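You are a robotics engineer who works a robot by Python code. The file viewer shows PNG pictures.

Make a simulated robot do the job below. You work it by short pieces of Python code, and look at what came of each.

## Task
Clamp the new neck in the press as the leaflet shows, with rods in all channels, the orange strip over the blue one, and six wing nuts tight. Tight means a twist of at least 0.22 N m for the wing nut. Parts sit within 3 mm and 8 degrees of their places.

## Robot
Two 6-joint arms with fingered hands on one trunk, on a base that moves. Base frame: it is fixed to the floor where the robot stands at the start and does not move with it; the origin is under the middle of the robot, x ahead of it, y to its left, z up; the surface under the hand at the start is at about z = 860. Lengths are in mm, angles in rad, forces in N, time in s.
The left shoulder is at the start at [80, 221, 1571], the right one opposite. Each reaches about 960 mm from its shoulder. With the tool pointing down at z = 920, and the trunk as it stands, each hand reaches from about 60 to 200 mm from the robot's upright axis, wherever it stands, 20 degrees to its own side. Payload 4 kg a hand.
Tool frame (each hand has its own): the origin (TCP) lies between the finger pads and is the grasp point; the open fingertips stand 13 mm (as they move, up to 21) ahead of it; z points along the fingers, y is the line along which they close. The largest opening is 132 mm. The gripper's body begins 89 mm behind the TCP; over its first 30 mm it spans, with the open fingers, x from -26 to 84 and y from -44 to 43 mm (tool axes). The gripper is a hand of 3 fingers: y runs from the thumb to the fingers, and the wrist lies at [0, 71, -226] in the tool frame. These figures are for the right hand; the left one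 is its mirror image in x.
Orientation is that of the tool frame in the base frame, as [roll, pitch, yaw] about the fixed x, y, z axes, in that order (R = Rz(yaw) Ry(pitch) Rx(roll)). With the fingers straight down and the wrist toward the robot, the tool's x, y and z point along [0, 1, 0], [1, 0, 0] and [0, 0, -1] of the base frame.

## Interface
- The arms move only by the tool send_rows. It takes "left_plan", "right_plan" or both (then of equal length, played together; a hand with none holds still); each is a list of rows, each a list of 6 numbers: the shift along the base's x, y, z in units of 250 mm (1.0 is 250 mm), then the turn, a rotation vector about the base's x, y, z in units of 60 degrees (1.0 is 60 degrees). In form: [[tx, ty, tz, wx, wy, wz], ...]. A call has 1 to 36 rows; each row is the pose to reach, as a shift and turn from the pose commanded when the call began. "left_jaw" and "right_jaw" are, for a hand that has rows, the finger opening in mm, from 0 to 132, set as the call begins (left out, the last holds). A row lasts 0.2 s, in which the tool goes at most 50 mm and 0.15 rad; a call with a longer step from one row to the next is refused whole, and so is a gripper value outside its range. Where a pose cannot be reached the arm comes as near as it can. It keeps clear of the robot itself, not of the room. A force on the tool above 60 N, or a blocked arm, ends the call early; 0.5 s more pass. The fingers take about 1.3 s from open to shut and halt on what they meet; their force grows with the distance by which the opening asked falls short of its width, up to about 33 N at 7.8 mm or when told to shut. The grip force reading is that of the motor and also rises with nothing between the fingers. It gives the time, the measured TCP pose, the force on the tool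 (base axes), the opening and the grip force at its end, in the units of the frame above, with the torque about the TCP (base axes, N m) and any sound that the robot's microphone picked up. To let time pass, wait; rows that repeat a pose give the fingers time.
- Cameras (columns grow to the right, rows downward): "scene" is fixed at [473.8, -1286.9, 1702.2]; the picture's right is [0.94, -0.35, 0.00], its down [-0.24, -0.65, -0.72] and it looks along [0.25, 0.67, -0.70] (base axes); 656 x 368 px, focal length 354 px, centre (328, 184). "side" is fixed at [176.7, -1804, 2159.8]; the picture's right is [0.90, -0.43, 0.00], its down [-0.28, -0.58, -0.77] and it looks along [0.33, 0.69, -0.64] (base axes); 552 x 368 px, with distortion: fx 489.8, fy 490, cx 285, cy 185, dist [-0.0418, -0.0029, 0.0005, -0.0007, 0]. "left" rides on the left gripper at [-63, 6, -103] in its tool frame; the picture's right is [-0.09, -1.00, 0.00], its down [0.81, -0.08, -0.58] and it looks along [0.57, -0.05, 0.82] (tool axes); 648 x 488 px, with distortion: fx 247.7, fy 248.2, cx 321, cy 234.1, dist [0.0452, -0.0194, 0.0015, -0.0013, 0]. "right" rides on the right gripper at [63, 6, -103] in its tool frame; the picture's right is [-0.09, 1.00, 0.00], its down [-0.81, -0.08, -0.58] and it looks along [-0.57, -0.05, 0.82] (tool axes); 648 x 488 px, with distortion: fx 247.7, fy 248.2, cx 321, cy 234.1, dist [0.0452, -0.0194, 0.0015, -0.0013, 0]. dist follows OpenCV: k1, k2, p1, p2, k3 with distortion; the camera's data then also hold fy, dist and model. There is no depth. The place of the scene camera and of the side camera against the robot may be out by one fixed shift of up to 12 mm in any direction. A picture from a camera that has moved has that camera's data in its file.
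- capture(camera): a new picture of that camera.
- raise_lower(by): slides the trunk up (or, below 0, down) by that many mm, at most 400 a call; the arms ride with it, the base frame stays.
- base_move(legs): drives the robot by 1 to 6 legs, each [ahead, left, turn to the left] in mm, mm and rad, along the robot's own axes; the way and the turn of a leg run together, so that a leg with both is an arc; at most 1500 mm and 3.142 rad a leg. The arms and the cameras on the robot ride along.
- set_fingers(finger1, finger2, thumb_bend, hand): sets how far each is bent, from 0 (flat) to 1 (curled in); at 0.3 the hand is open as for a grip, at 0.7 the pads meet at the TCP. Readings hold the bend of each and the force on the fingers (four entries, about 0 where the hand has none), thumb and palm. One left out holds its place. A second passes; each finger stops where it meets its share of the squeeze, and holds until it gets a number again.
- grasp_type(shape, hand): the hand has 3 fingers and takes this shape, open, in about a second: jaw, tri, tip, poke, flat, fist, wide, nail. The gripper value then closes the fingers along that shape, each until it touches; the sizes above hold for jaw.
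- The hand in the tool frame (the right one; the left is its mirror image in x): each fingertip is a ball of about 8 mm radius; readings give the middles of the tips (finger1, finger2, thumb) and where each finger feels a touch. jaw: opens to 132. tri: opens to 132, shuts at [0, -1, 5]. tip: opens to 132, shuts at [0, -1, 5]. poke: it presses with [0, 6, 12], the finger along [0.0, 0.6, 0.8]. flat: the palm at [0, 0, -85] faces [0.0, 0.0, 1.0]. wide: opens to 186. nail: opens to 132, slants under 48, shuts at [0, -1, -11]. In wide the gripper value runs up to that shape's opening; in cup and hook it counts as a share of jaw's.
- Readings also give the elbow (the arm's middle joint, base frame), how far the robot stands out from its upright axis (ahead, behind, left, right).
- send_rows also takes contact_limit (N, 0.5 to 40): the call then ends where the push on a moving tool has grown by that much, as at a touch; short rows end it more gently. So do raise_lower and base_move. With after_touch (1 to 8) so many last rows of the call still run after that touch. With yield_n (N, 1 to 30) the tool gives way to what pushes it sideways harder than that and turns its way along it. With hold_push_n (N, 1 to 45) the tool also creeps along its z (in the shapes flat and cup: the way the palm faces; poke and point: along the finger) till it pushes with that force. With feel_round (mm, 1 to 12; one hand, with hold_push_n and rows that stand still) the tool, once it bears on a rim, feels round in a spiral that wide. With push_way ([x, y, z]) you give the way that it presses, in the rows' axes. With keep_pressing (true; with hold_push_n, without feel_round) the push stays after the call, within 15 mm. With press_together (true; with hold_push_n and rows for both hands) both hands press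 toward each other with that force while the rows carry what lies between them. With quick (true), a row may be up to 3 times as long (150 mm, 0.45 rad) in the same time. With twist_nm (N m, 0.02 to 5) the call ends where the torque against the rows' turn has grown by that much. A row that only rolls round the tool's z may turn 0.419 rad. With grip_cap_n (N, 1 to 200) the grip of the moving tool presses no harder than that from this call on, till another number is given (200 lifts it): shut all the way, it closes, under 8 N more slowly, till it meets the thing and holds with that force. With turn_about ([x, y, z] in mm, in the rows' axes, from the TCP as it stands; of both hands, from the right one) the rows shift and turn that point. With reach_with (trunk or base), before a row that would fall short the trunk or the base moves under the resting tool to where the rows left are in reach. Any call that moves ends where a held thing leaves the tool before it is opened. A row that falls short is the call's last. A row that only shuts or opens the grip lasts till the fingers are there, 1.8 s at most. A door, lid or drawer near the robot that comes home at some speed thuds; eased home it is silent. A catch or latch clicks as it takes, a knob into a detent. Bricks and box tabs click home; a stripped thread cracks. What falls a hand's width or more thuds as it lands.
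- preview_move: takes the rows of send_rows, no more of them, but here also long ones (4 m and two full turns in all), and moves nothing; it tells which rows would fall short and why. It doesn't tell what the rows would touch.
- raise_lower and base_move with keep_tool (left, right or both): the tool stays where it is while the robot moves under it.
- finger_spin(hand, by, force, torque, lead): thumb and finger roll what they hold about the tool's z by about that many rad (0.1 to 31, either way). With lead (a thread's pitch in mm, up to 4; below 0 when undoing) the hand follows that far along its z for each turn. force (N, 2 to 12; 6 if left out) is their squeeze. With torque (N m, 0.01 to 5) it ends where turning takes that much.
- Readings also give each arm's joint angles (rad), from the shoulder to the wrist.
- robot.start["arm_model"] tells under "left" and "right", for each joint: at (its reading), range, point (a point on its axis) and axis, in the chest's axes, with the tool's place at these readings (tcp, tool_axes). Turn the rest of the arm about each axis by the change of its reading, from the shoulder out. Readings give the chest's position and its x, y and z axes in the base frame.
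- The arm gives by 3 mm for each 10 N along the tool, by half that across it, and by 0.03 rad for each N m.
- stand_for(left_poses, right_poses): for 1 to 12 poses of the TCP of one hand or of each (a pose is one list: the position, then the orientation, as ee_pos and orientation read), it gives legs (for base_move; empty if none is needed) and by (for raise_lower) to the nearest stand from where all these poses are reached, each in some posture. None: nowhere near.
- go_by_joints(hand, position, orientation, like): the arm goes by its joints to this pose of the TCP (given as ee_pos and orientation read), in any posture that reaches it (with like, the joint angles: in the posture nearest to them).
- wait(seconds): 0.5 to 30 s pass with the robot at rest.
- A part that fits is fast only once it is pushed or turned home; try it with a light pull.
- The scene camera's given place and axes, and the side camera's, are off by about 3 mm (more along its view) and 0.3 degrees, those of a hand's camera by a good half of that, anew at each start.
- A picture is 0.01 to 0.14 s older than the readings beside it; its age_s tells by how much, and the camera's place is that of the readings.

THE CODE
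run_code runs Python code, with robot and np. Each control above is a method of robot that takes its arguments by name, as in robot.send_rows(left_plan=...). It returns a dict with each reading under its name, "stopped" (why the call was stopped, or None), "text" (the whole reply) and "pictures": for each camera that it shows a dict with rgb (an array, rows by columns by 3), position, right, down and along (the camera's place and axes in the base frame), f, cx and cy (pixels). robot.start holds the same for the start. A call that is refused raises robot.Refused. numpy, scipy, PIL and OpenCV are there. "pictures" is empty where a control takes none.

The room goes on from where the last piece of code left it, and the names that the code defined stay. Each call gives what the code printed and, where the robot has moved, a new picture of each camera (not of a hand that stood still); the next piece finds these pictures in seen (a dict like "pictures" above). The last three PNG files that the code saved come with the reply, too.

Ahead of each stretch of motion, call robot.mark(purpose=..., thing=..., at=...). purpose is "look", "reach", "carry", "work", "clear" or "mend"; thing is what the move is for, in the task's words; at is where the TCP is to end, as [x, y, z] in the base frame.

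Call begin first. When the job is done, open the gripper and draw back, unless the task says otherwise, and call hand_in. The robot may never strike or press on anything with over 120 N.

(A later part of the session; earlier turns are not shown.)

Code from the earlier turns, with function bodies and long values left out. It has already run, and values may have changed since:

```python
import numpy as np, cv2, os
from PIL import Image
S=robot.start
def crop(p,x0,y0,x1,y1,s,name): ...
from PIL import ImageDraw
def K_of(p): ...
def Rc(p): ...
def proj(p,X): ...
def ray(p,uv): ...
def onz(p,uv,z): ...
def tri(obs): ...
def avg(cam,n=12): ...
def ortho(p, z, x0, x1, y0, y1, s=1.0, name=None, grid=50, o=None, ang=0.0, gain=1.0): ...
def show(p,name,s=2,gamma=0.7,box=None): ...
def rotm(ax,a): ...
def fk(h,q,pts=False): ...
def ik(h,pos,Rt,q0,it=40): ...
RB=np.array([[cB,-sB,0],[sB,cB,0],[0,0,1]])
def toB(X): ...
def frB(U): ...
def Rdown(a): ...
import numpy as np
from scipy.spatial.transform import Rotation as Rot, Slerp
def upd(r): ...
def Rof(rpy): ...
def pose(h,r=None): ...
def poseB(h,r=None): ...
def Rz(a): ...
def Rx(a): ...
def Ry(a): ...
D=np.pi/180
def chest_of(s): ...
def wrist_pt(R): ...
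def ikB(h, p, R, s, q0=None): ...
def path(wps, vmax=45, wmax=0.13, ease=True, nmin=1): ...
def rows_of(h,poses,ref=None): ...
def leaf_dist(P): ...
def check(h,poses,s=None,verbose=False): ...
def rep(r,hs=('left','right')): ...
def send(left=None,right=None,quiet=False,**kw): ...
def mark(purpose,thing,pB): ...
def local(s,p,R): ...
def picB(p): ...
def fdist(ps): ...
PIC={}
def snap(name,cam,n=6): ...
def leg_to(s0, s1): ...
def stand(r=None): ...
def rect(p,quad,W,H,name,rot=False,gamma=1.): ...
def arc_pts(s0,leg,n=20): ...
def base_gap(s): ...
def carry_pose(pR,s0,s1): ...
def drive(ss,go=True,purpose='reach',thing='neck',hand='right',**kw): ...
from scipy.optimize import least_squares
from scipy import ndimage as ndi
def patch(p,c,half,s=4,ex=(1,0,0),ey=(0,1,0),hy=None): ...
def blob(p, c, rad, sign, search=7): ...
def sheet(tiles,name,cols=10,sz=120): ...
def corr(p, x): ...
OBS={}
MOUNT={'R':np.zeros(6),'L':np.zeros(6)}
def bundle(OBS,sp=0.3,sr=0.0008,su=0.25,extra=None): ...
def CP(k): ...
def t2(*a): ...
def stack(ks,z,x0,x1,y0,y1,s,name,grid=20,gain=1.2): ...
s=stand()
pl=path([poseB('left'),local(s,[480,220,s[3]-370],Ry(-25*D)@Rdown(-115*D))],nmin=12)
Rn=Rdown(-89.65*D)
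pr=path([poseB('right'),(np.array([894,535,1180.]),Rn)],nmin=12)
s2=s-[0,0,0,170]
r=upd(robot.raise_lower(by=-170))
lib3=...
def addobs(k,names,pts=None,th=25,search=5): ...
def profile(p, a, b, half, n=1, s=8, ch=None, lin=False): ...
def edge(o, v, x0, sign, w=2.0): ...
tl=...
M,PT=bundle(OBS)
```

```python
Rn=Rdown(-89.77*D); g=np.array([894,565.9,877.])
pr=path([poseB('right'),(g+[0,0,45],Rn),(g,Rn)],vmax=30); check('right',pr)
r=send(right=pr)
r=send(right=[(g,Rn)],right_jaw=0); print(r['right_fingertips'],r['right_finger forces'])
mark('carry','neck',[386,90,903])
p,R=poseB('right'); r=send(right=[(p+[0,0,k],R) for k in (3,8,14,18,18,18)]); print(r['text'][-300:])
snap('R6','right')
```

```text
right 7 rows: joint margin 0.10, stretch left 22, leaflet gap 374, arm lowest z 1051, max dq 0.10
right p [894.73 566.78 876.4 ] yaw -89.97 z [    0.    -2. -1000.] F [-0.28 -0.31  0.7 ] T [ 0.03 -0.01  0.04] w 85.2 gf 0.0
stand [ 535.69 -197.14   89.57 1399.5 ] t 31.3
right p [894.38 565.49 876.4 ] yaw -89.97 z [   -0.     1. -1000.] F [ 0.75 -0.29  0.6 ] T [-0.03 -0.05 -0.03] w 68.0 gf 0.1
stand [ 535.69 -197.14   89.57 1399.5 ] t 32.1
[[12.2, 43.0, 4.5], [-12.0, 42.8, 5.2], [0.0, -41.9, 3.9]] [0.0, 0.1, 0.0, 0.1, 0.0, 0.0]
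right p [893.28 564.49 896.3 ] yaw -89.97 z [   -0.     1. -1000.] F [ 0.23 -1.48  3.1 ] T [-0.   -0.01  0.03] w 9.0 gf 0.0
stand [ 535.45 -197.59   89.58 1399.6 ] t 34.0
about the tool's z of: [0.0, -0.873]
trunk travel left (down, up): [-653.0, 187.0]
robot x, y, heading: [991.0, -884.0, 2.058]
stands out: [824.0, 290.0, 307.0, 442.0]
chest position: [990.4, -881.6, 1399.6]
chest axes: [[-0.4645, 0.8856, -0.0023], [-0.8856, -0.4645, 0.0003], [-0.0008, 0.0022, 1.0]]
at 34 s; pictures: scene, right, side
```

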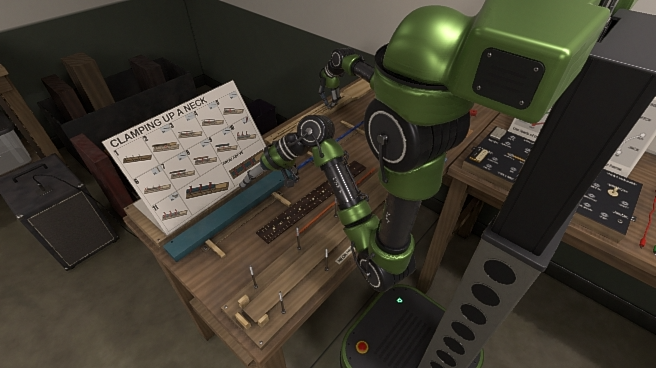

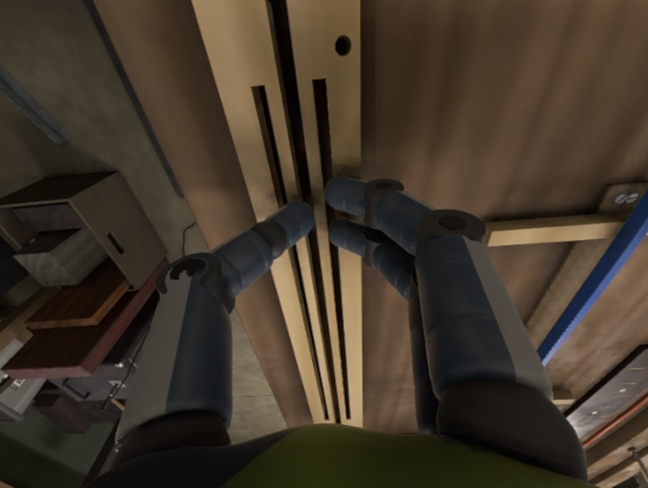

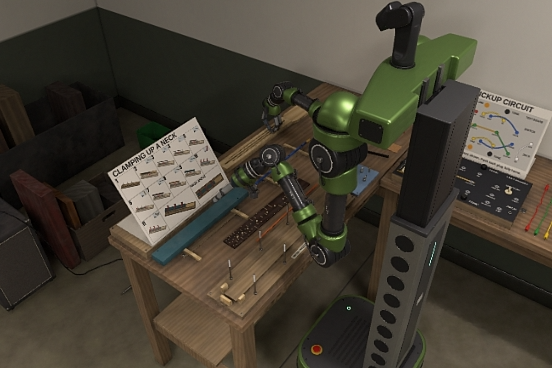

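```python
print(r['text'])
for u in (965,935,800,700):
    vc=565.2+(u-700)*0.004
    o,v=profile(CP('R6'),[u-6,vc,882.8],[u+6,vc,882.8],36)
    print(u,np.round([vc+edge(o,v,x,sg,2.5)[0] for x,sg in [(-29,1),(-15,-1),(-10,1),(-3.3,-1),(3.3,1),(10,-1),(15,1),(29,-1)]],2))
print(blob(CP('R6'),PT['nh2'],2.6,-1))
```

```text
clock: 34.0
left_ee_pos: [577.4, -560.3, 1030.8]
left_orientation: [-2.945, -0.392, 1.575]
left_force: [-0.3, 0.3, -1.2]
left_mean force: [0.22, 0.31, -0.33]
left_torque: [0.01, 0.0, -0.01]
left_width: 131.8
left_finger_force: 0.1
left_shape: jaw
left_bend: [0.3, 0.3, 0.3]
left_finger forces: [0.0, 0.0, 0.1, 0.1, 0.1, 0.0]
left_fingertips: [[-12.1, 73.4, 5.3], [12.6, 73.9, 4.5], [0.4, -74.4, 4.3]]
left_joint angles: [-0.239, -0.096, 0.0, 2.395, -0.778, -1.642, -1.953]
left_elbow: [758.2, -912.6, 1024.0]
right_ee_pos: [950.1, -43.3, 896.3]
right_orientation: [-3.141, 0.0, 0.491]
right_force: [0.9, -1.2, 3.1]
right_mean force: [0.2, -0.51, 0.99]
right_torque: [0.0, -0.01, 0.03]
right_width: 9.0
right_finger_force: 0.0
right_shape: jaw
right_bend: [0.69, 0.69, 0.67]
right_finger forces: [1.0, 1.0, 0.0, 0.0, 0.8, 0.0]
right_fingertips: [[12.3, 9.5, 5.1], [-12.0, 9.7, 4.5], [-0.2, -13.2, 3.0]]
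right_touch: [[12.1, 9.2, 14.0], [-11.6, 7.8, 13.7], [0.2, -13.1, 14.2]]
right_joint angles: [0.213, 0.749, 0.0, 0.846, 0.18, -0.913, 2.861]
right_elbow: [1076.1, -439.5, 1151.8]
right joints allow a turn about the tool's z of: [0.0, -0.873]
trunk travel left (down, up): [-653.0, 187.0]
robot x, y, heading: [991.0, -884.0, 2.058]
stands out: [824.0, 290.0, 307.0, 442.0]
chest position: [990.4, -881.6, 1399.6]
chest axes: [[-0.4645, 0.8856, -0.0023], [-0.8856, -0.4645, 0.0003], [-0.0008, 0.0022, 1.0]]
965 [   nan 552.59 555.59    nan 568.79 576.22 581.34 593.22]
935 [536.64 550.64 554.85 562.66 568.83 576.05 583.39 594.12]
800 [   nan 552.19 557.61 562.83 569.24 576.56 583.02    nan]
700 [   nan 551.52 553.16 562.99 569.47 576.38 582.47 591.83]
None
at 34 s; pictures: none, as the robot has not moved
```

```python
def grip(h,w,n=1,**kw):
    r=upd(robot.send_rows(**{h+'_plan':[[0,0,0,0,0,0]]*n,h+'_jaw':w},**kw)); rep(r,[h])
    print('  tips',r[h+'_fingertips'],'ff',r[h+'_finger forces'],'touch',r.get(h+'_touch')); return r
mark('mend','neck',g)
p,R=poseB('right'); r=send(right=[(p+[0,0,4],R)],quiet=True)
r=grip('right',78)
assert r['right_width']>72
r=send(right=path([poseB('right'),(g,Rn)],vmax=12))
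r=grip('right',0)
```

```text
right p [895.56 564.52 898.9 ] yaw -89.97 z [   -0.     1. -1000.] F [ 0.46  0.44 -0.1 ] T [-0.01  0.   -0.03] w 78.6 gf 0.1
stand [ 535.64 -197.23   89.57 1399.5 ] t 36.0
  tips [[11.2, 47.8, 5.5], [-11.8, 46.8, 6.6], [0.0, -48.7, 3.8]] ff [0.0, 0.0, 0.0, 0.0, 0.0, 0.1] touch None
right p [891.26 566.03 876.7 ] yaw -89.51 z [   -2.     2. -1000.] F [-0.7  0.6 -0.6] T [ 0.03 -0.04  0.01] w 78.6 gf 0.1
stand [ 535.69 -197.14   89.57 1399.5 ] t 37.2
right p [892.87 566.07 875.4 ] yaw -89.57 z [    0.    -3. -1000.] F [ 1.26  0.23 -0.5 ] T [-0.11  0.01 -0.02] w 50.5 gf 32.8
stand [ 535.83 -196.66   89.58 1400.4 ] t 40.0
  tips [[11.5, 26.3, 5.1], [-12.4, 26.1, 4.9], [-0.5, -42.4, 2.2]] ff [16.9, 16.8, 0.1, 0.0, 33.7, 0.1] touch [[12.4, 22.0, 4.5], [-10.9, 22.1, 5.6], [-0.1, -35.6, 2.4]]
at 40 s; pictures: scene, right, side
```

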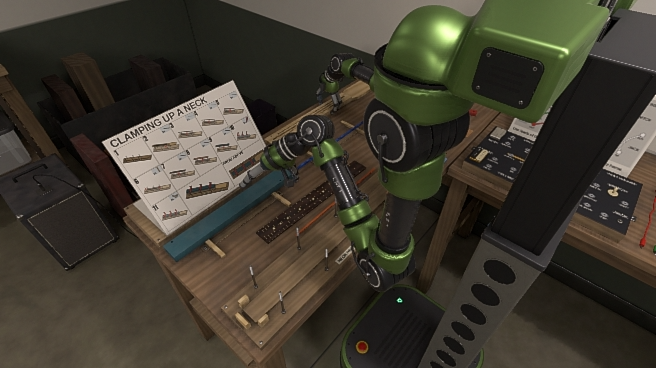

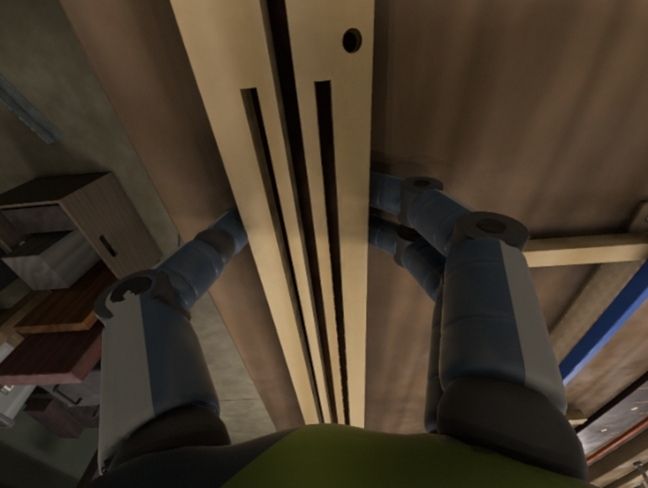

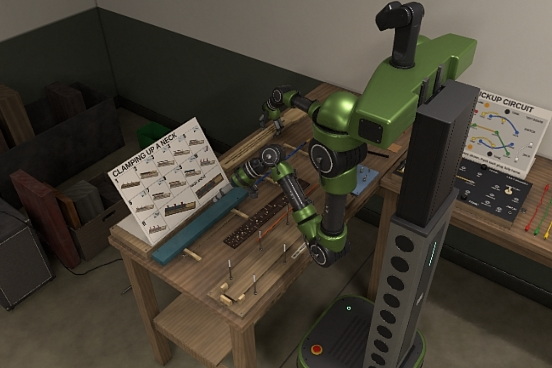

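```python
snap('R7','right')
mark('carry','neck',[386,90,903])
def rel(h,steps,**kw):
    # steps: list of (shift) or (shift, rotvec in rad), bench axes, from the commanded pose
    rows=[]
    for st_ in steps:
        st_=np.array(st_,float).ravel(); st_=np.r_[st_,np.zeros(6-len(st_))]
        rows.append([float(x) for x in np.r_[RB@st_[:3]/250,RB@st_[3:]/(np.pi/3)]])
    r=upd(robot.send_rows(**{h+'_plan':rows},**kw)); rep(r,[h])
    if h+'_mean force' in r: print('  meanF',RB.T@np.array(r[h+'_mean force']))
    return r
r=rel('right',[[0,0,k] for k in (3,9,17,24,28,28)]); print(r['right_fingertips'],r.get('right_touch'))
snap('R8','right')
```

```text
right p [892.1  567.39 904.2 ] yaw -89.57 z [   -2.    -1. -1000.] F [-0.22  0.01 -5.4 ] T [-0.06  0.02  0.  ] w 50.5 gf 32.8
stand [ 536.02 -196.3    89.57 1400.4 ] t 41.4
[[11.5, 26.3, 5.1], [-12.4, 26.1, 4.9], [-0.5, -42.4, 2.2]] [[12.4, 22.3, 5.0], [-11.5, 22.4, 5.0], [-0.4, -34.9, 2.8]]
at 41 s; pictures: scene, right, side
```

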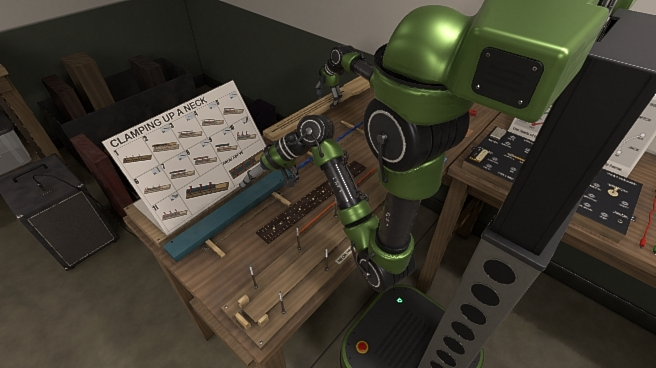

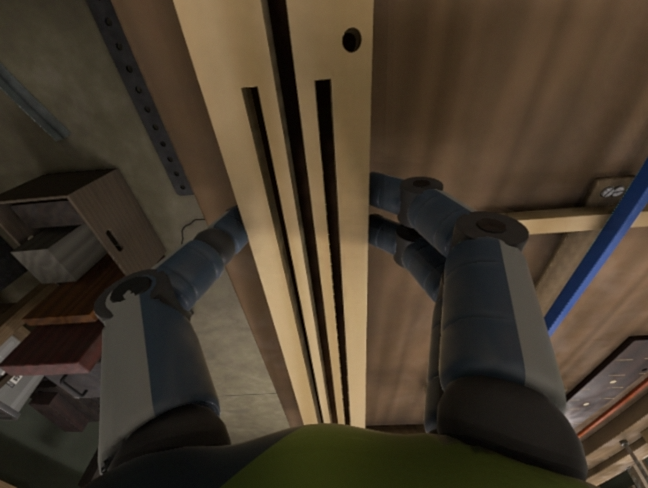

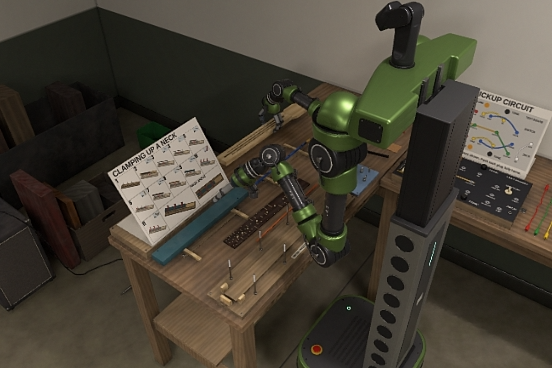

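```python
r=upd(robot.raise_lower(by=110)); rep(r,['right'])
s=stand(); Rn=Rdown(-90.3*D)
pr=path([poseB('right'),(np.array([s[0]+306,s[1]+480,1030]),Rn)],vmax=35); check('right',pr)
r=send(right=pr)
p,R=poseB('right'); s=stand()
tgt=np.array([386-(p[0]-s[0]),83-(p[1]-s[1]),s[2]]); print(tgt)
r=drive([[400,-370,s[2]],tgt],purpose='carry')
snap('R9','right');snap('L9','left')
```

```text
right p [ 892.01  565.74 1014.3 ] yaw -89.57 z [   -2.    -1. -1000.] F [-0.39  0.32 -5.5 ] T [-0.05  0.01 -0.03] w 50.5 gf 32.8
stand [ 536.3  -197.47   89.57 1510.1 ] t 43.2
right 10 rows: joint margin 0.08, stretch left 48, leaflet gap 366, arm lowest z 1065, max dq 0.18
right p [ 842.56  282.89 1032.7 ] yaw -90.31 z [    0.     2. -1000.] F [-0.88  0.47 -4.5 ] T [-0.04  0.05 -0.01] w 50.2 gf 33.1
stand [ 535.66 -199.74   89.57 1511.2 ] t 46.1
[  79.1  -399.63   89.57]
legs [[-171.27, 134.386, 0.0], [-32.024, 320.668, 0.0]] gaps leg/shelf/leg2/amp/col/col2 [ 103.  122.   95. 1418.  297.  207.] leaflet gap [235. 296.]
left p [-139.32   84.71 1139.6 ] yaw -23.64 z [   9.  424. -906.] F [-0.33  1.08 -0.4 ] T [-0.01 -0.03 -0.03] w 131.8 gf 0.0
right p [ 383.46   80.59 1031.6 ] yaw -90.54 z [    3.     4. -1000.] F [-0.33 -0.62 -5.1 ] T [-0.03  0.01 -0.03] w 50.2 gf 32.6
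stand [  74.24 -401.27   89.43 1510.4 ] t 49.4
at 49 s; pictures: scene, right, left, side
```

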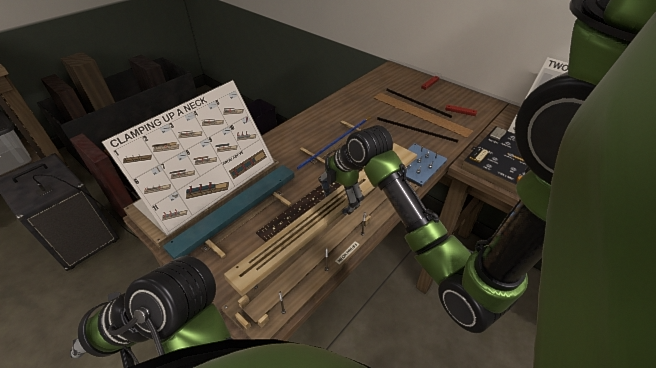

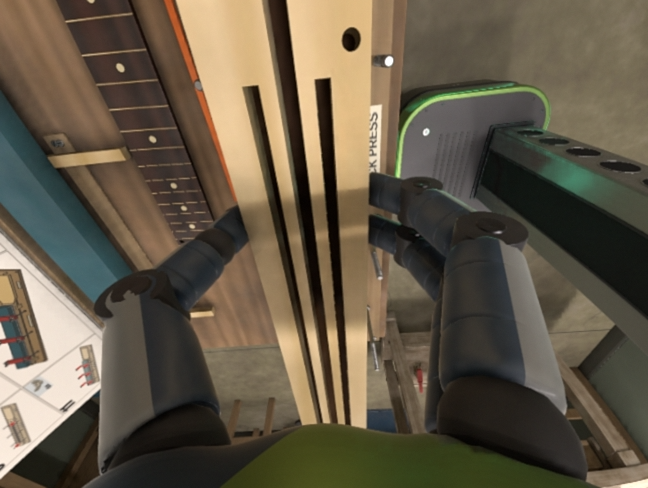

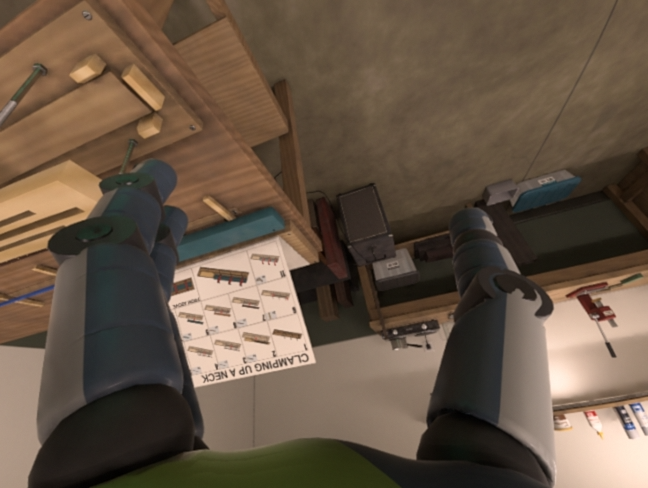

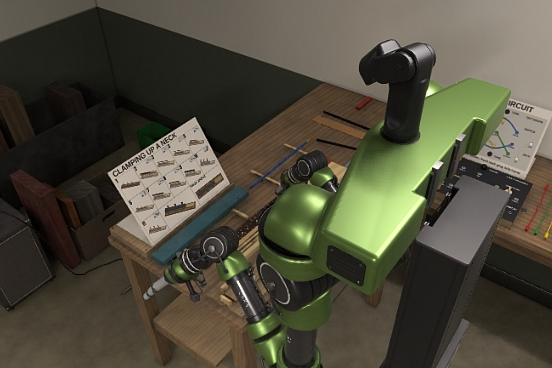

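```python
lib4=r'''
def meas_edges(p,segs,T,search=3.,step=6.,mask=None,ch=None,minpk=2.5):
    # segs: (a,b,out,pol[,ch]) in the object frame; 'out' = direction across the edge, pol=+1 if brighter that way (0 = either)
    t,R=T; out=[]; img=p['rgb'].astype(np.float32)
    for si,sg in enumerate(segs):
        a,b,o,pol=[np.array(x,float) for x in sg[:3]]+[sg[3]]; cw=sg[4] if len(sg)>4 else (1/3,1/3,1/3)
        kk=np.linspace(0,1,400); P=a+kk[:,None]*(b-a); uv=proj(p,P@R.T+t)
        ok=(uv[:,0]>6)&(uv[:,0]<img.shape[1]-7)&(uv[:,1]>6)&(uv[:,1]<img.shape[0]-7)
        if ok.sum()<3: continue
        P=P[ok];uv=uv[ok]; sl=np.r_[0,np.cumsum(np.linalg.norm(np.diff(uv,axis=0),axis=1))]
        n=max(1,int(sl[-1]/step)); hw=min(step,sl[-1])/2
        for sx in (np.arange(n)+.5)*sl[-1]/n:
            X=np.array([np.interp(sx,sl,P[:,j]) for j in range(3)]); d=(b-a)/np.linalg.norm(b-a)
            q=proj(p,np.array([X,X+d*.5,X+o*.5])@R.T+t); tg=q[1]-q[0]; tg/=np.linalg.norm(tg); nr=np.array([-tg[1],tg[0]])
            if nr@(q[2]-q[0])<0: nr=-nr
            oo=np.arange(-search-3,search+3.01,.125); tt=np.linspace(-hw,hw,9)
            g=(q[0]+tt[:,None,None]*tg+oo[None,:,None]*nr).astype(np.float32)
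            if mask is not None and cv2.remap(mask,g[...,0],g[...,1],cv2.INTER_NEAREST).any(): continue
            v=cv2.remap(img,g[...,0],g[...,1],cv2.INTER_CUBIC).mean(0)@np.array(cw,float)
            c=[edge(oo,v,0,s_,search) for s_ in ([pol] if pol else [1,-1])]; e,pk=max(c,key=lambda z:z[1])
            if not np.isfinite(e) or pk<minpk or abs(e)>search: continue
            out.append((X,d,q[0]+e*nr,nr,si,pk))
    return out
def fit_obj(views,T0,prior=(3,3,2,.02,.02,.02),piv=(0,0,0),pts=(),searches=(5,2.5,1.5),su=0.3,verbose=True,draw=None,step=6.):
    # views: list of (picture, segs, mask); pts: (picture, object point, uv); prior in object axes about piv
    t0,R0=T0; piv=np.array(piv,float); x=np.zeros(6)
    def TT(x):
        R=R0@Rot.from_rotvec(x[3:]).as_matrix(); return t0+R0@(piv+x[:3])-R@piv,R
    for sr in searches:
        Ms=[(p,meas_edges(p,sg,TT(x),sr,step,mk)) for p,sg,mk in views]
        A=[(p,np.array([m[0] for m in M]),np.array([m[2] for m in M]),np.array([m[3] for m in M])) for p,M in Ms if M]
        def res(x,raw=False):
            t,R=TT(x); o=[((proj(p,X@R.T+t)-U)*N).sum(1)/su for p,X,U,N in A]
            if raw: return o
            o+=[(proj(p,R@np.array(X,float)+t)-uv)/su*2 for p,X,uv in pts]
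            e=np.concatenate(o); e=np.sign(e)*np.sqrt(4*np.log1p(e*e/4)) if sr<4 else np.sign(e)*np.sqrt(2*(np.sqrt(1+e*e)-1))
            return np.r_[e,3*x/np.array(prior)]
        f=least_squares(res,x,x_scale=[1,1,1,.01,.01,.01]); x=f.x
    if verbose:
        for (p,M),e in zip([m for m in Ms if m[1]],res(x,True)):
            si=np.array([m[4] for m in M]); print('  seg res px',' '.join('%d:%.2f(%d)'%(j,np.median(e[si==j])*su,(si==j).sum()) for j in np.unique(si)),'| mad %.2f'%(np.median(np.abs(e))*su))
        print('  dx',x[:3],'drot deg',x[3:]/D)
    if draw:
        ims=[]
        for p,M in Ms:
            sc=2; im=(255*(p['rgb']/255.)**.7).astype(np.uint8); I=Image.fromarray(im).resize((im.shape[1]*sc,im.shape[0]*sc),Image.BICUBIC); Dr=ImageDraw.Draw(I)
            t,R=TT(x)
            for m in M:
                u=(m[2]+.5)*sc; Dr.ellipse([u[0]-1.2,u[1]-1.2,u[0]+1.2,u[1]+1.2],fill=(0,255,0) if abs((proj(p,R@m[0]+t)-m[2])@m[3])<.7 else (255,0,0))
            ims.append(np.array(I))
        Image.fromarray(np.concatenate(ims,0)).save(draw)
    return TT(x)
def ypr(R): return Rot.from_matrix(R).as_euler('ZYX')/D
def inv(T): return -T[1].T@T[0],T[1].T
def mul(A,B): return A[0]+A[1]@B[0],A[1]@B[1]
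def hand_mask(k,grow=0.):
    # rough mask of the fingers and palm in a hand picture
    p=CP(k); h='right' if k[0]=='R' else 'left'; m=np.zeros(p['rgb'].shape[:2],np.uint8); m[418:]=1
    t,R=poseB(h,p['st'])
    for tip in p['st'][h+'_fingertips']:
        tip=np.array(tip); sg=1 if abs(tip[0])>6 else -1
        base=np.array([tip[0],sg*33,-82.]); d=tip-base; L=np.linalg.norm(d); nn=np.array([0,d[2],-d[1]])/L*sg
        hh=np.sqrt(max(0,56**2-(L/2)**2)); kn=base+d*.58+nn*hh*.85
        for a,b,r0,r1 in [(tip,kn,9.5,13),(kn,base,13,15)]:
            for s_ in np.linspace(0,1,14):
                X=t+R@(a+(b-a)*s_); uv=proj(p,X)
                if uv[0]>-500: cv2.circle(m,(int(uv[0]),int(uv[1])),int((r0+(r1-r0)*s_+grow)*p['f']/((X-p['position'])@p['along'])),1,-1)
    return m
# neck frame: origin at the heel's middle on the top face, x to the head, y to the back
NH1=np.array([30.,22.2,0]); NH2=np.array([405.,-22.6,0])
def neck_segs(x0=0,x1=470,outer=True):
    sg=[]
    def add(a,b,y,o,pol):
        a=max(a,x0);b=min(b,x1)
        if b>a+2: sg.append(([a,y,0],[b,y,0],[0,o,0],pol))
    for yc,hw,a,b in [(0,3.4,22,418),(12.6,2.5,57,393),(-12.6,2.5,57,393)]:
        add(a,b,yc+hw,1,1); add(a,b,yc-hw,-1,1)
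    if outer: add(3,465,29,1,-1); add(3,465,-29,-1,-1)
    return sg
'''
open('lib4.py','w').write(lib4); exec(lib4)
T0=(np.array([556.,564.6,882.6]),Rz(0.24*D))
k='R5'; b=blob(CP(k),PT['nh2'],2.6,-1)
for k in ['R0','R5']:
    pts=[(CP(k),X,OBS[n,k]) for n,X in (('nh1',NH1),('nh2',NH2)) if (n,k) in OBS]
    T=fit_obj([(CP(k),neck_segs(),hand_mask(k))],T0,piv=(300,0,0),pts=pts); print(k,T[0],ypr(T[1]))
Tn_in=mul(inv((np.array([893,566.,876.]),Rdown(-89.65*D))),(T0[0]+[0,6.8,0],T0[1]))
k='R9'; Tg=mul(poseB('right'),Tn_in); b=blob(CP(k),Tg[0]+Tg[1]@NH2,2.6,-1,4); print(b)
T9=fit_obj([(CP(k),neck_segs(),hand_mask(k))],Tg,piv=(338,0,0),pts=[(CP(k),NH2,proj(CP(k),b[0]))],draw='a.png')
print('heel',T9[0],ypr(T9[1]),'head end',T9[0]+T9[1]@[660,0,0]); Tn_in=mul(inv(poseB('right')),T9); print('in hand',Tn_in[0],ypr(Tn_in[1]))
show(PIC['L9'],'b.png',6,0.8,(0,0,230,230))
stack(['L9','R3'],904,10,200,20,160,5,'c.png',10)
```

```text
Traceback (most recent call last):
  File "code27", line 87, in <module>
    T=fit_obj([(CP(k),neck_segs(),hand_mask(k))],T0,piv=(300,0,0),pts=pts); print(k,T[0],ypr(T[1]))
                                  ~~~~~~~~~^^^
KeyError: 'st'
at 49 s; pictures: none, as the robot has not moved
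```

```python
PIC['R0']['st']=S; PIC['L0']['st']=S
for k in ['R0','R5']:
    pts=[(CP(k),X,OBS[n,k]) for n,X in (('nh1',NH1),('nh2',NH2)) if (n,k) in OBS]
    T=fit_obj([(CP(k),neck_segs(),hand_mask(k))],T0,piv=(300,0,0),pts=pts); print(k,T[0],ypr(T[1]))
Tn_in=mul(inv((np.array([893,566.,876.]),Rdown(-89.65*D))),(T0[0]+[0,6.8,0],T0[1]))
k='R9'; Tg=mul(poseB('right'),Tn_in); b=blob(CP(k),Tg[0]+Tg[1]@NH2,2.6,-1,3); print(b)
T9=fit_obj([(CP(k),neck_segs(),hand_mask(k))],Tg,piv=(338,0,0),pts=[(CP(k),NH2,proj(CP(k),b[0]))] if b else [],draw='a.png')
print('heel',T9[0],ypr(T9[1]),'head end',T9[0]+T9[1]@[660,0,0]); Tn_in=mul(inv(poseB('right')),T9); print('in hand',Tn_in[0],ypr(Tn_in[1]))
show(PIC['L9'],'b.png',5,0.8,(0,0,230,230))
stack(['L9','R3'],904,10,200,20,160,4.5,'c.png',10)
```

```text
seg res px 0:-0.23(32) 1:-0.27(36) 2:-0.28(12) 3:-0.63(15) 4:-0.51(27) 5:-0.25(26) 6:0.03(23) 7:0.03(41) | mad 0.24
  dx [-0.06 -0.31  0.34] drot deg [ 0.01  0.12 -0.04]
R0 [555.94 564.48 883.59] [0.2  0.12 0.01]
  seg res px 0:0.21(52) 1:0.19(52) 2:-0.04(42) 3:-0.08(42) 4:0.11(42) 5:0.27(42) 6:-0.05(59) 7:-0.26(57) | mad 0.18
  dx [-0.1  -0.37  1.45] drot deg [-0.36 -0.25 -0.03]
R5 [555.91 564.38 882.72] [ 0.21 -0.25 -0.36]
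None
  seg res px 0:-0.36(68) 1:-0.34(68) 2:-0.33(54) 3:-0.56(54) 4:-0.28(55) 5:-0.14(55) 6:0.04(63) 7:0.08(44) | mad 0.28
  dx [ 0.14 -2.17  1.33] drot deg [-0.07  2.58 -0.19]
heel [  46.99   90.12 1053.78] [-0.84  2.41  0.13] head end [ 706.33   80.48 1026.  ]
in hand [-336.48   -6.44  -23.17] [  0.31  -2.58 179.92]
at 49 s; pictures: a.png, b.png, c.png
```

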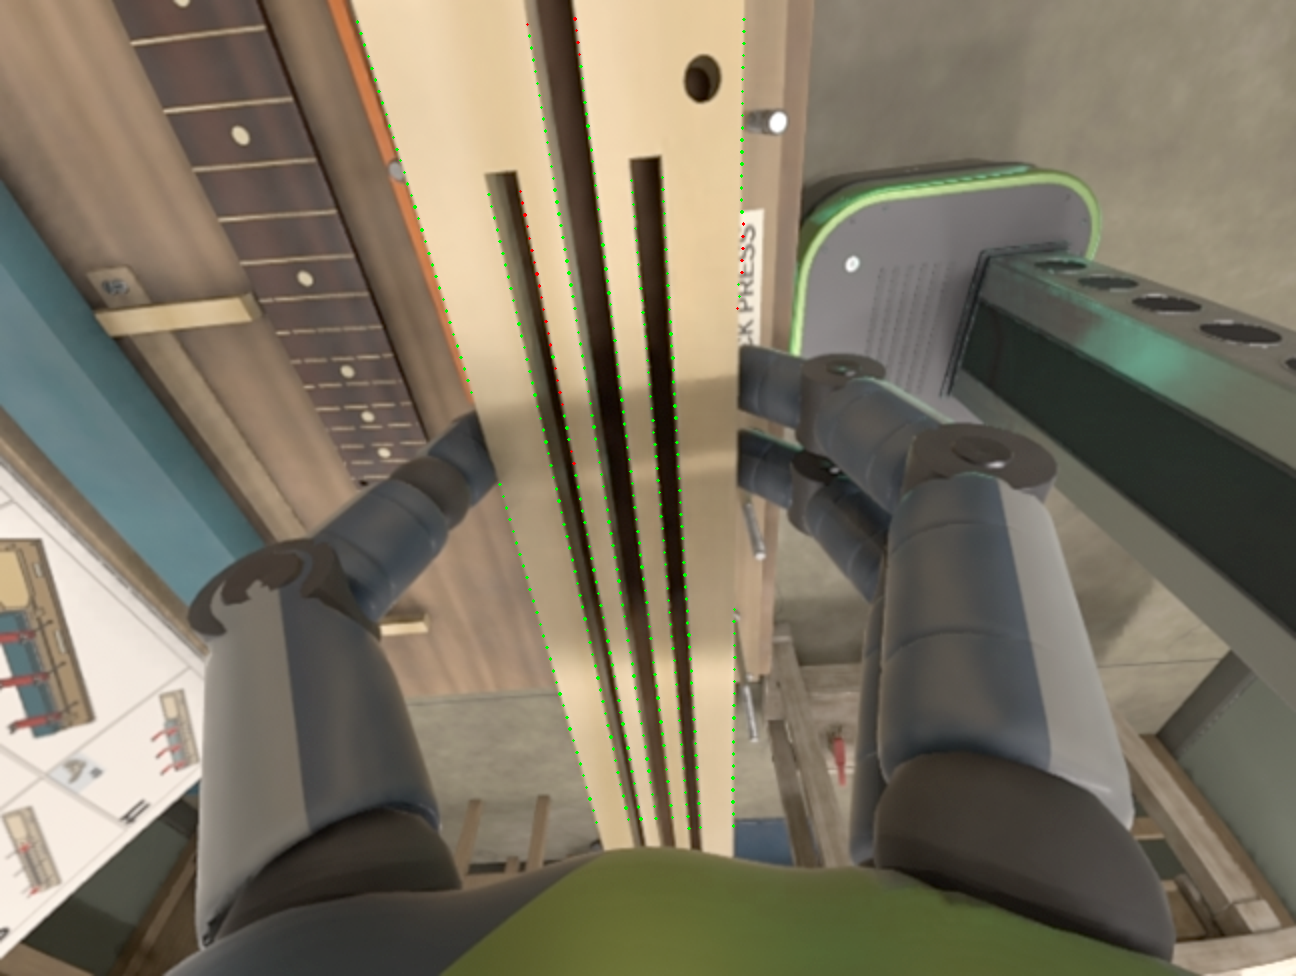

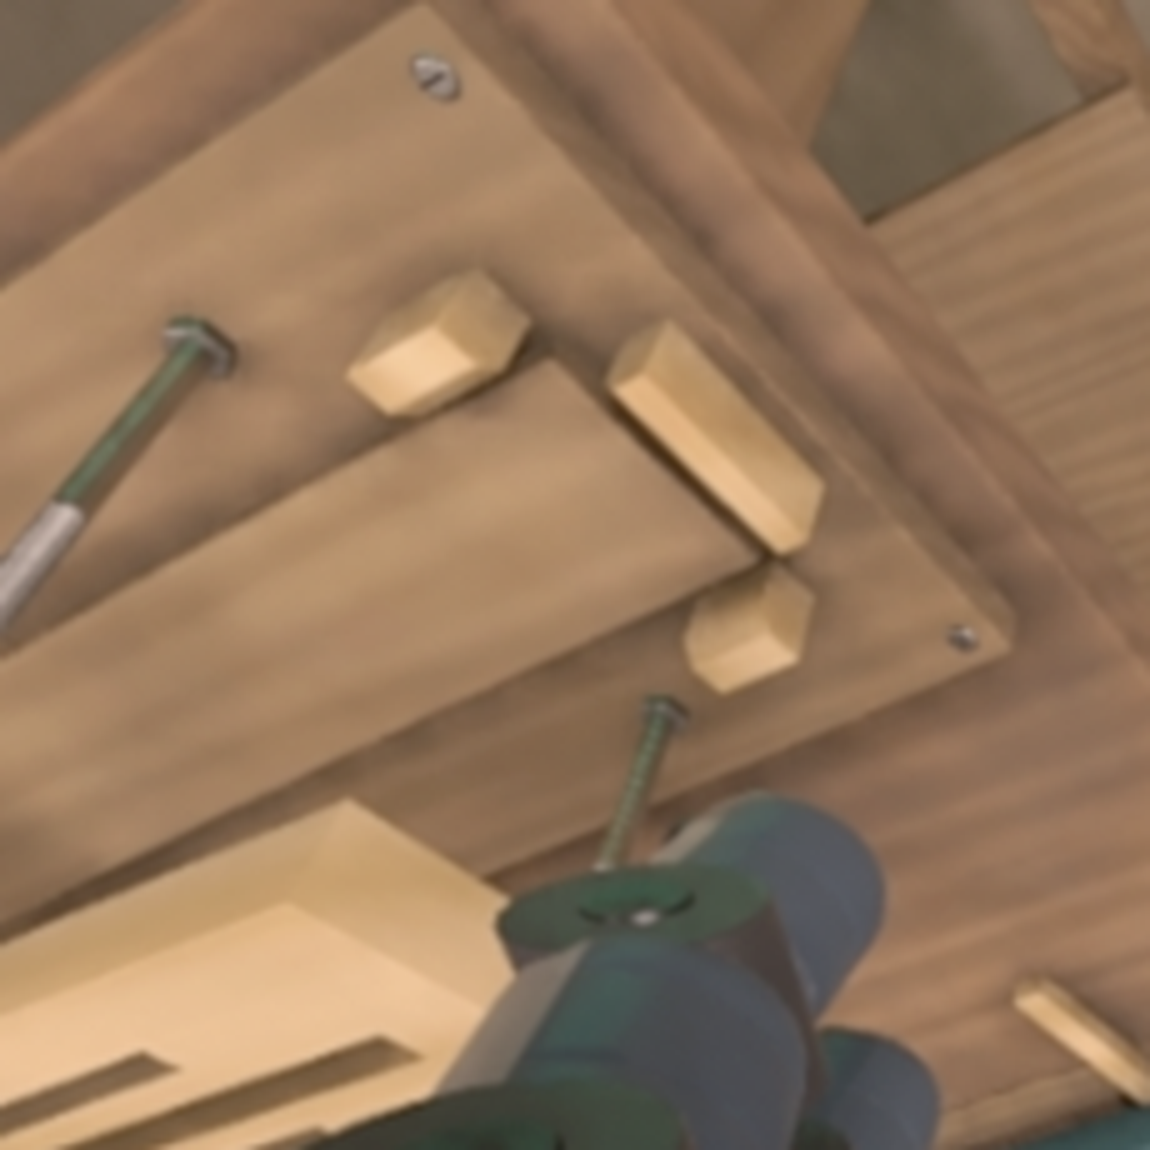

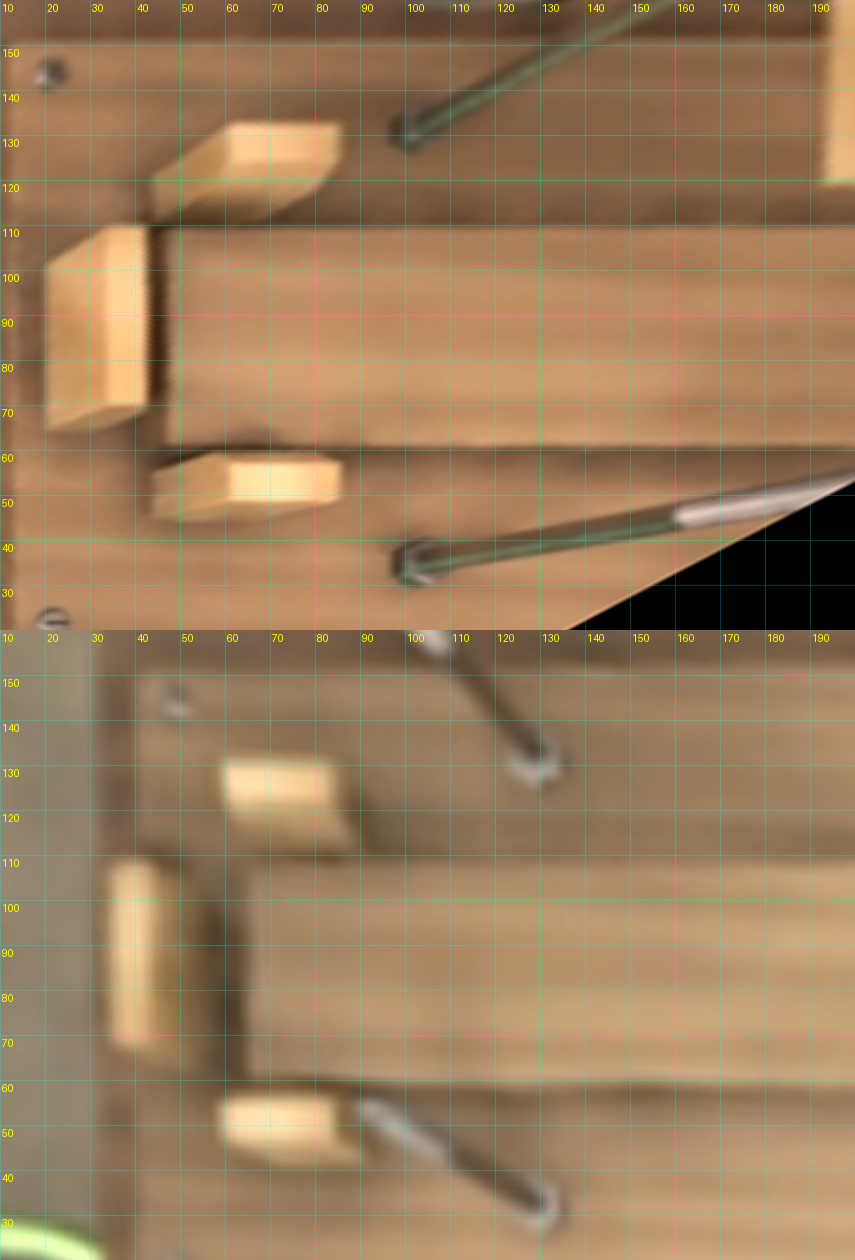

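```python
def neck_ends():
    return [([0,-27,0],[0,27,0],[-1,0,0],0),([20,-2.5,0],[20,2.5,0],[-1,0,0],1),([55.3,11,0],[55.3,14,0],[-1,0,0],1),([55.3,-14,0],[55.3,-11,0],[-1,0,0],1),([395,11,0],[395,14,0],[1,0,0],1),([395,-14,0],[395,-11,0],[1,0,0],1)]
p=CP('L9'); print('heel corner L9',onz(p,[57.3,180.2],T9[0][2]),'model',T9[0]+T9[1]@[0,-29,0],'low corner',onz(p,[69.3,159.3],T9[0][2]-22))
pR=CP('R9'); hole=np.array([350.9,38.6])
def vfit(Tg):
    return fit_obj([(pR,neck_segs()+neck_ends()[4:],hand_mask('R9')),(p,neck_segs(),hand_mask('L9',3))],Tg,piv=(338,0,0),pts=[(pR,NH2,hole),(p,[0,-29,0],np.array([57.3,180.2])),(p,[0,-29,-22],np.array([69.3,159.3]))],prior=(5,5,3,.03,.05,.02))
T9=vfit(T9); print('heel',T9[0],ypr(T9[1]),'head end',T9[0]+T9[1]@[660,0,0]); Tn_in=mul(inv(poseB('right')),T9); print('in hand',Tn_in[0],ypr(Tn_in[1]))
for uv in ([388.3,60.3],[198.3,85]): print('stud tip',onz(pR,uv,973))
stack(['L9','R3'],886,10,300,20,160,4.5,'c.png',10)
stack(['R4','L3'],903,440,760,20,160,4.5,'b.png',10)
```

```text
heel corner L9 [  44.45   63.96 1053.78] model [  46.56   61.13 1053.72] low corner [  44.2    64.33 1031.78]
  seg res px 0:-0.34(68) 1:-0.36(68) 2:-0.31(54) 3:-0.61(54) 4:-0.27(54) 5:-0.11(54) 6:0.04(63) 7:0.13(41) 8:-1.38(1) 9:-1.44(1) | mad 0.27
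  seg res px 7:0.29(1) | mad 0.29
  dx [-0.53 -0.    0.08] drot deg [-0.11  0.08  0.01]
heel [  46.48   90.09 1054.33] [-0.83  2.49  0.02] head end [ 705.79   80.53 1025.68]
in hand [-336.98   -6.4   -23.72] [  0.3   -2.66 179.81]
stud tip [441.84  35.99 973.  ]
stud tip [441.19 142.   973.  ]
at 49 s; pictures: c.png, b.png
```

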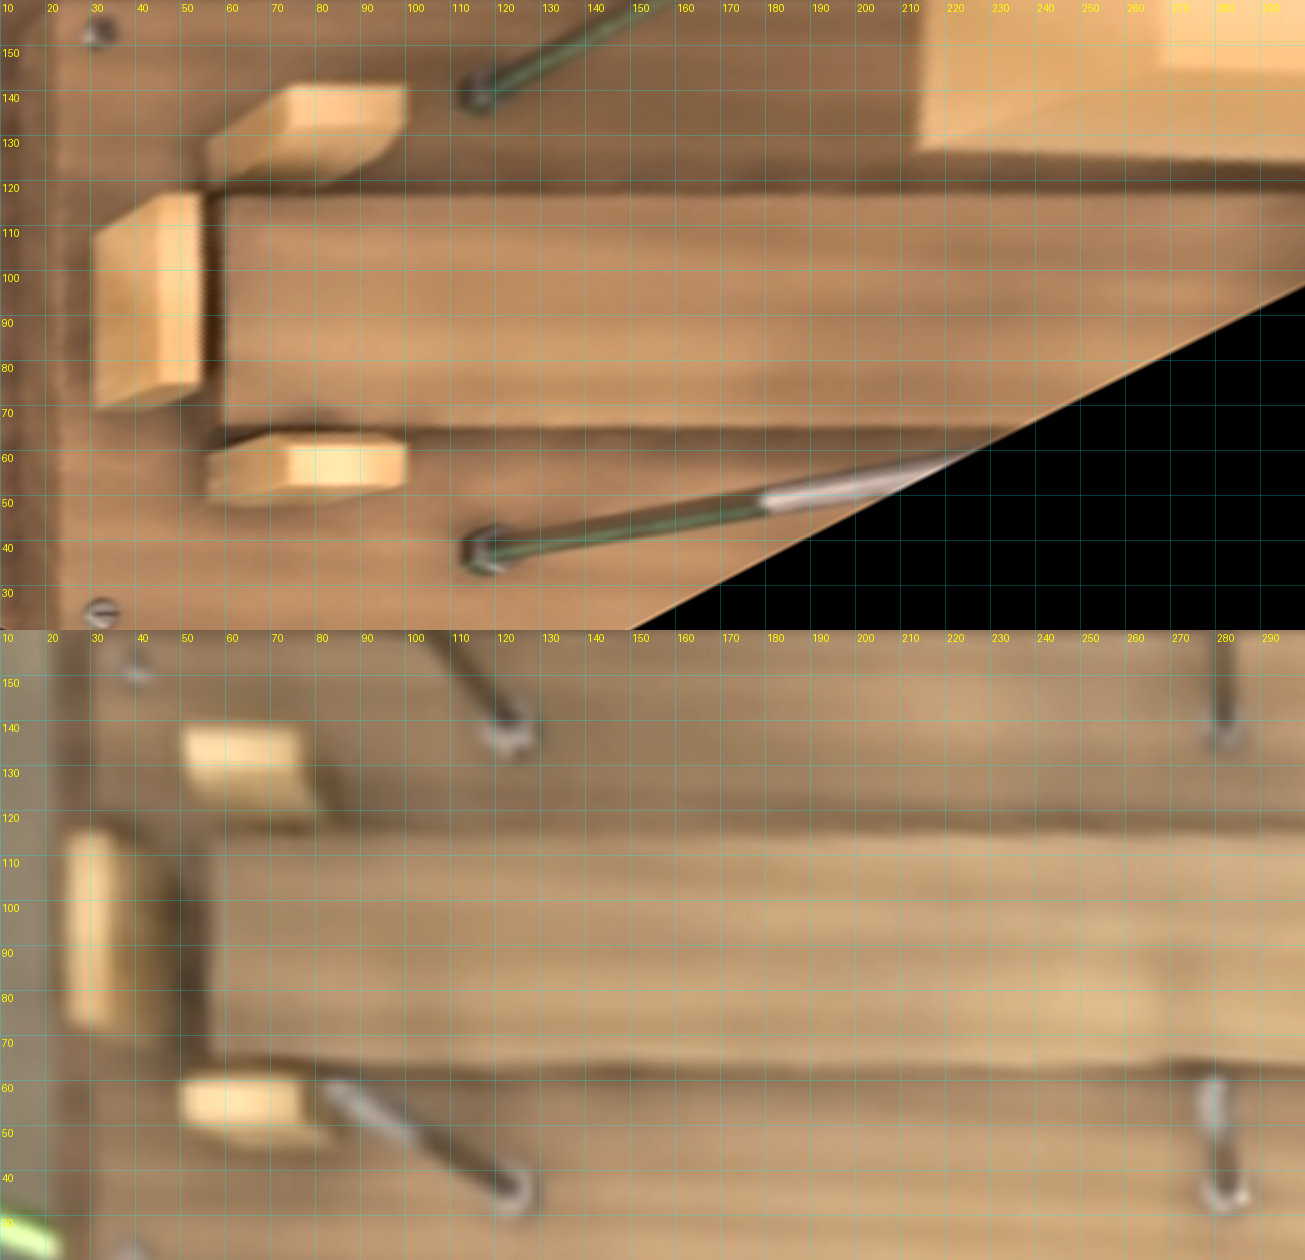

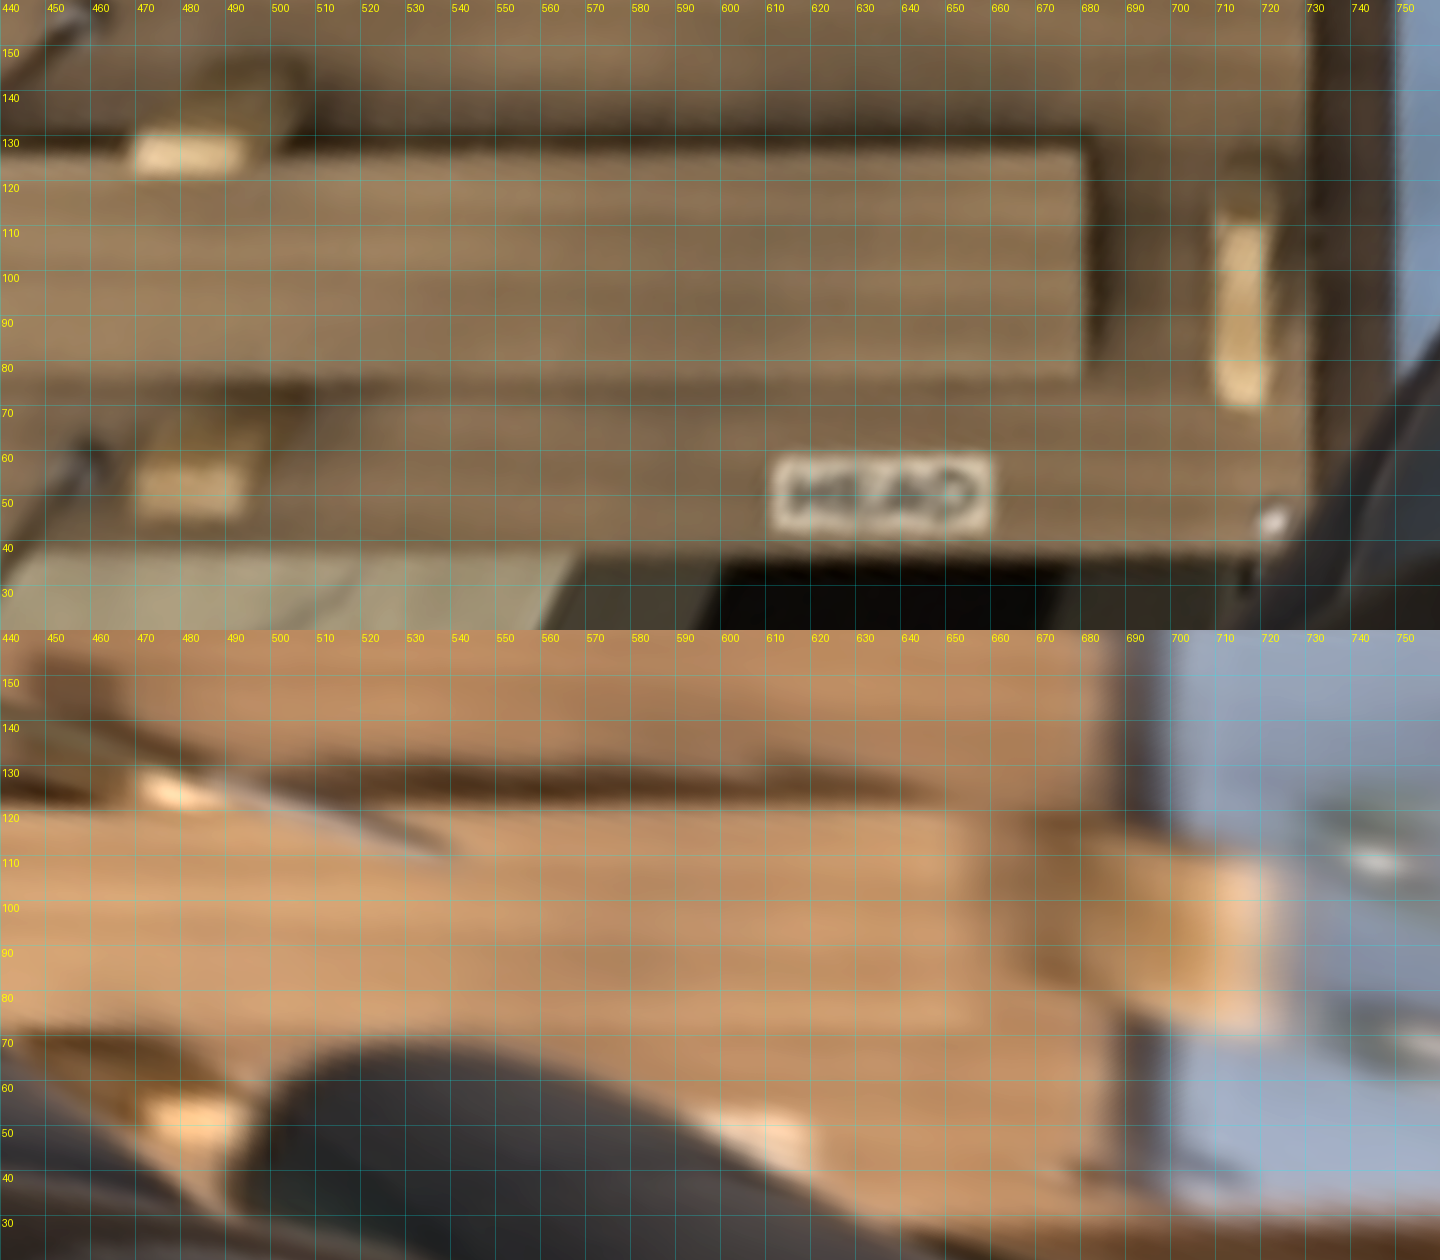

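```python
Tt=(np.array([47.8,89.2,909.5]),Rz(0.0)); G=mul(Tt,inv(Tn_in)); print(G[0],ypr(G[1]))
G1=(G[0]+[0,0,24],G[1])
pr=path([poseB('right'),(G[0]+[0,0,100],G[1]),G1],vmax=22,wmax=0.025); check('right',pr)
r=send(right=pr)
snap('R10','right');snap('L10','left')
pR=CP('R10'); p=CP('L10')
Tg=mul(poseB('right'),Tn_in)
T10=fit_obj([(pR,neck_segs()+neck_ends()[4:],hand_mask('R10'))],Tg,piv=(338,0,0),prior=(5,5,3,.03,.05,.02))
print('heel',T10[0],ypr(T10[1]),'head end',T10[0]+T10[1]@[660,0,0])
T10L=fit_obj([(p,neck_segs()+neck_ends()[:4],hand_mask('L10',3))],T10,piv=(338,0,0),prior=(5,5,3,.01,.01,.01),draw='b.png')
print('heel',T10L[0],ypr(T10L[1]))
stack(['L10'],T10[0][2],10,200,20,160,5,'a.png',10)
```

```text
[385.55  84.58 901.42] [   0.29   -2.66 -179.82]
right 7 rows: joint margin 0.09, stretch left 220, leaflet gap 271, arm lowest z 1064, max dq 0.06
right p [388.19  85.2  923.5 ] yaw -89.79 z [  42.    3. -999.] F [-1.14  0.84 -6.  ] T [-0.05  0.03 -0.03] w 50.2 gf 32.5
stand [  79.72 -400.56   89.44 1509.3 ] t 51.3
  seg res px 0:-0.37(68) 1:-0.36(67) 2:-0.31(54) 3:-0.59(54) 4:-0.29(54) 5:-0.17(54) 6:0.05(63) 7:0.07(52) 8:0.00(1) 9:-0.00(1) | mad 0.26
  dx [ 0.34  0.65 -0.01] drot deg [ 0.34  0.16 -0.02]
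heel [ 50.84  91.13 933.99] [-0.11  0.41  0.31] head end [710.82  89.85 929.25]
  seg res px 0:-0.10(20) 1:-0.01(19) 2:-0.04(18) 3:-0.23(17) 4:-0.32(13) 5:-0.03(12) 6:0.00(8) 7:-0.09(17) 8:0.09(10) 9:-0.15(1) 10:-0.29(1) 11:-0.49(1) | mad 0.08
  dx [-0.25  0.74 -0.18] drot deg [0.08 0.03 0.04]
heel [ 50.59  91.61 933.98] [-0.07  0.44  0.39]
at 51 s; pictures: scene, right, left, side, b.png, a.png
```

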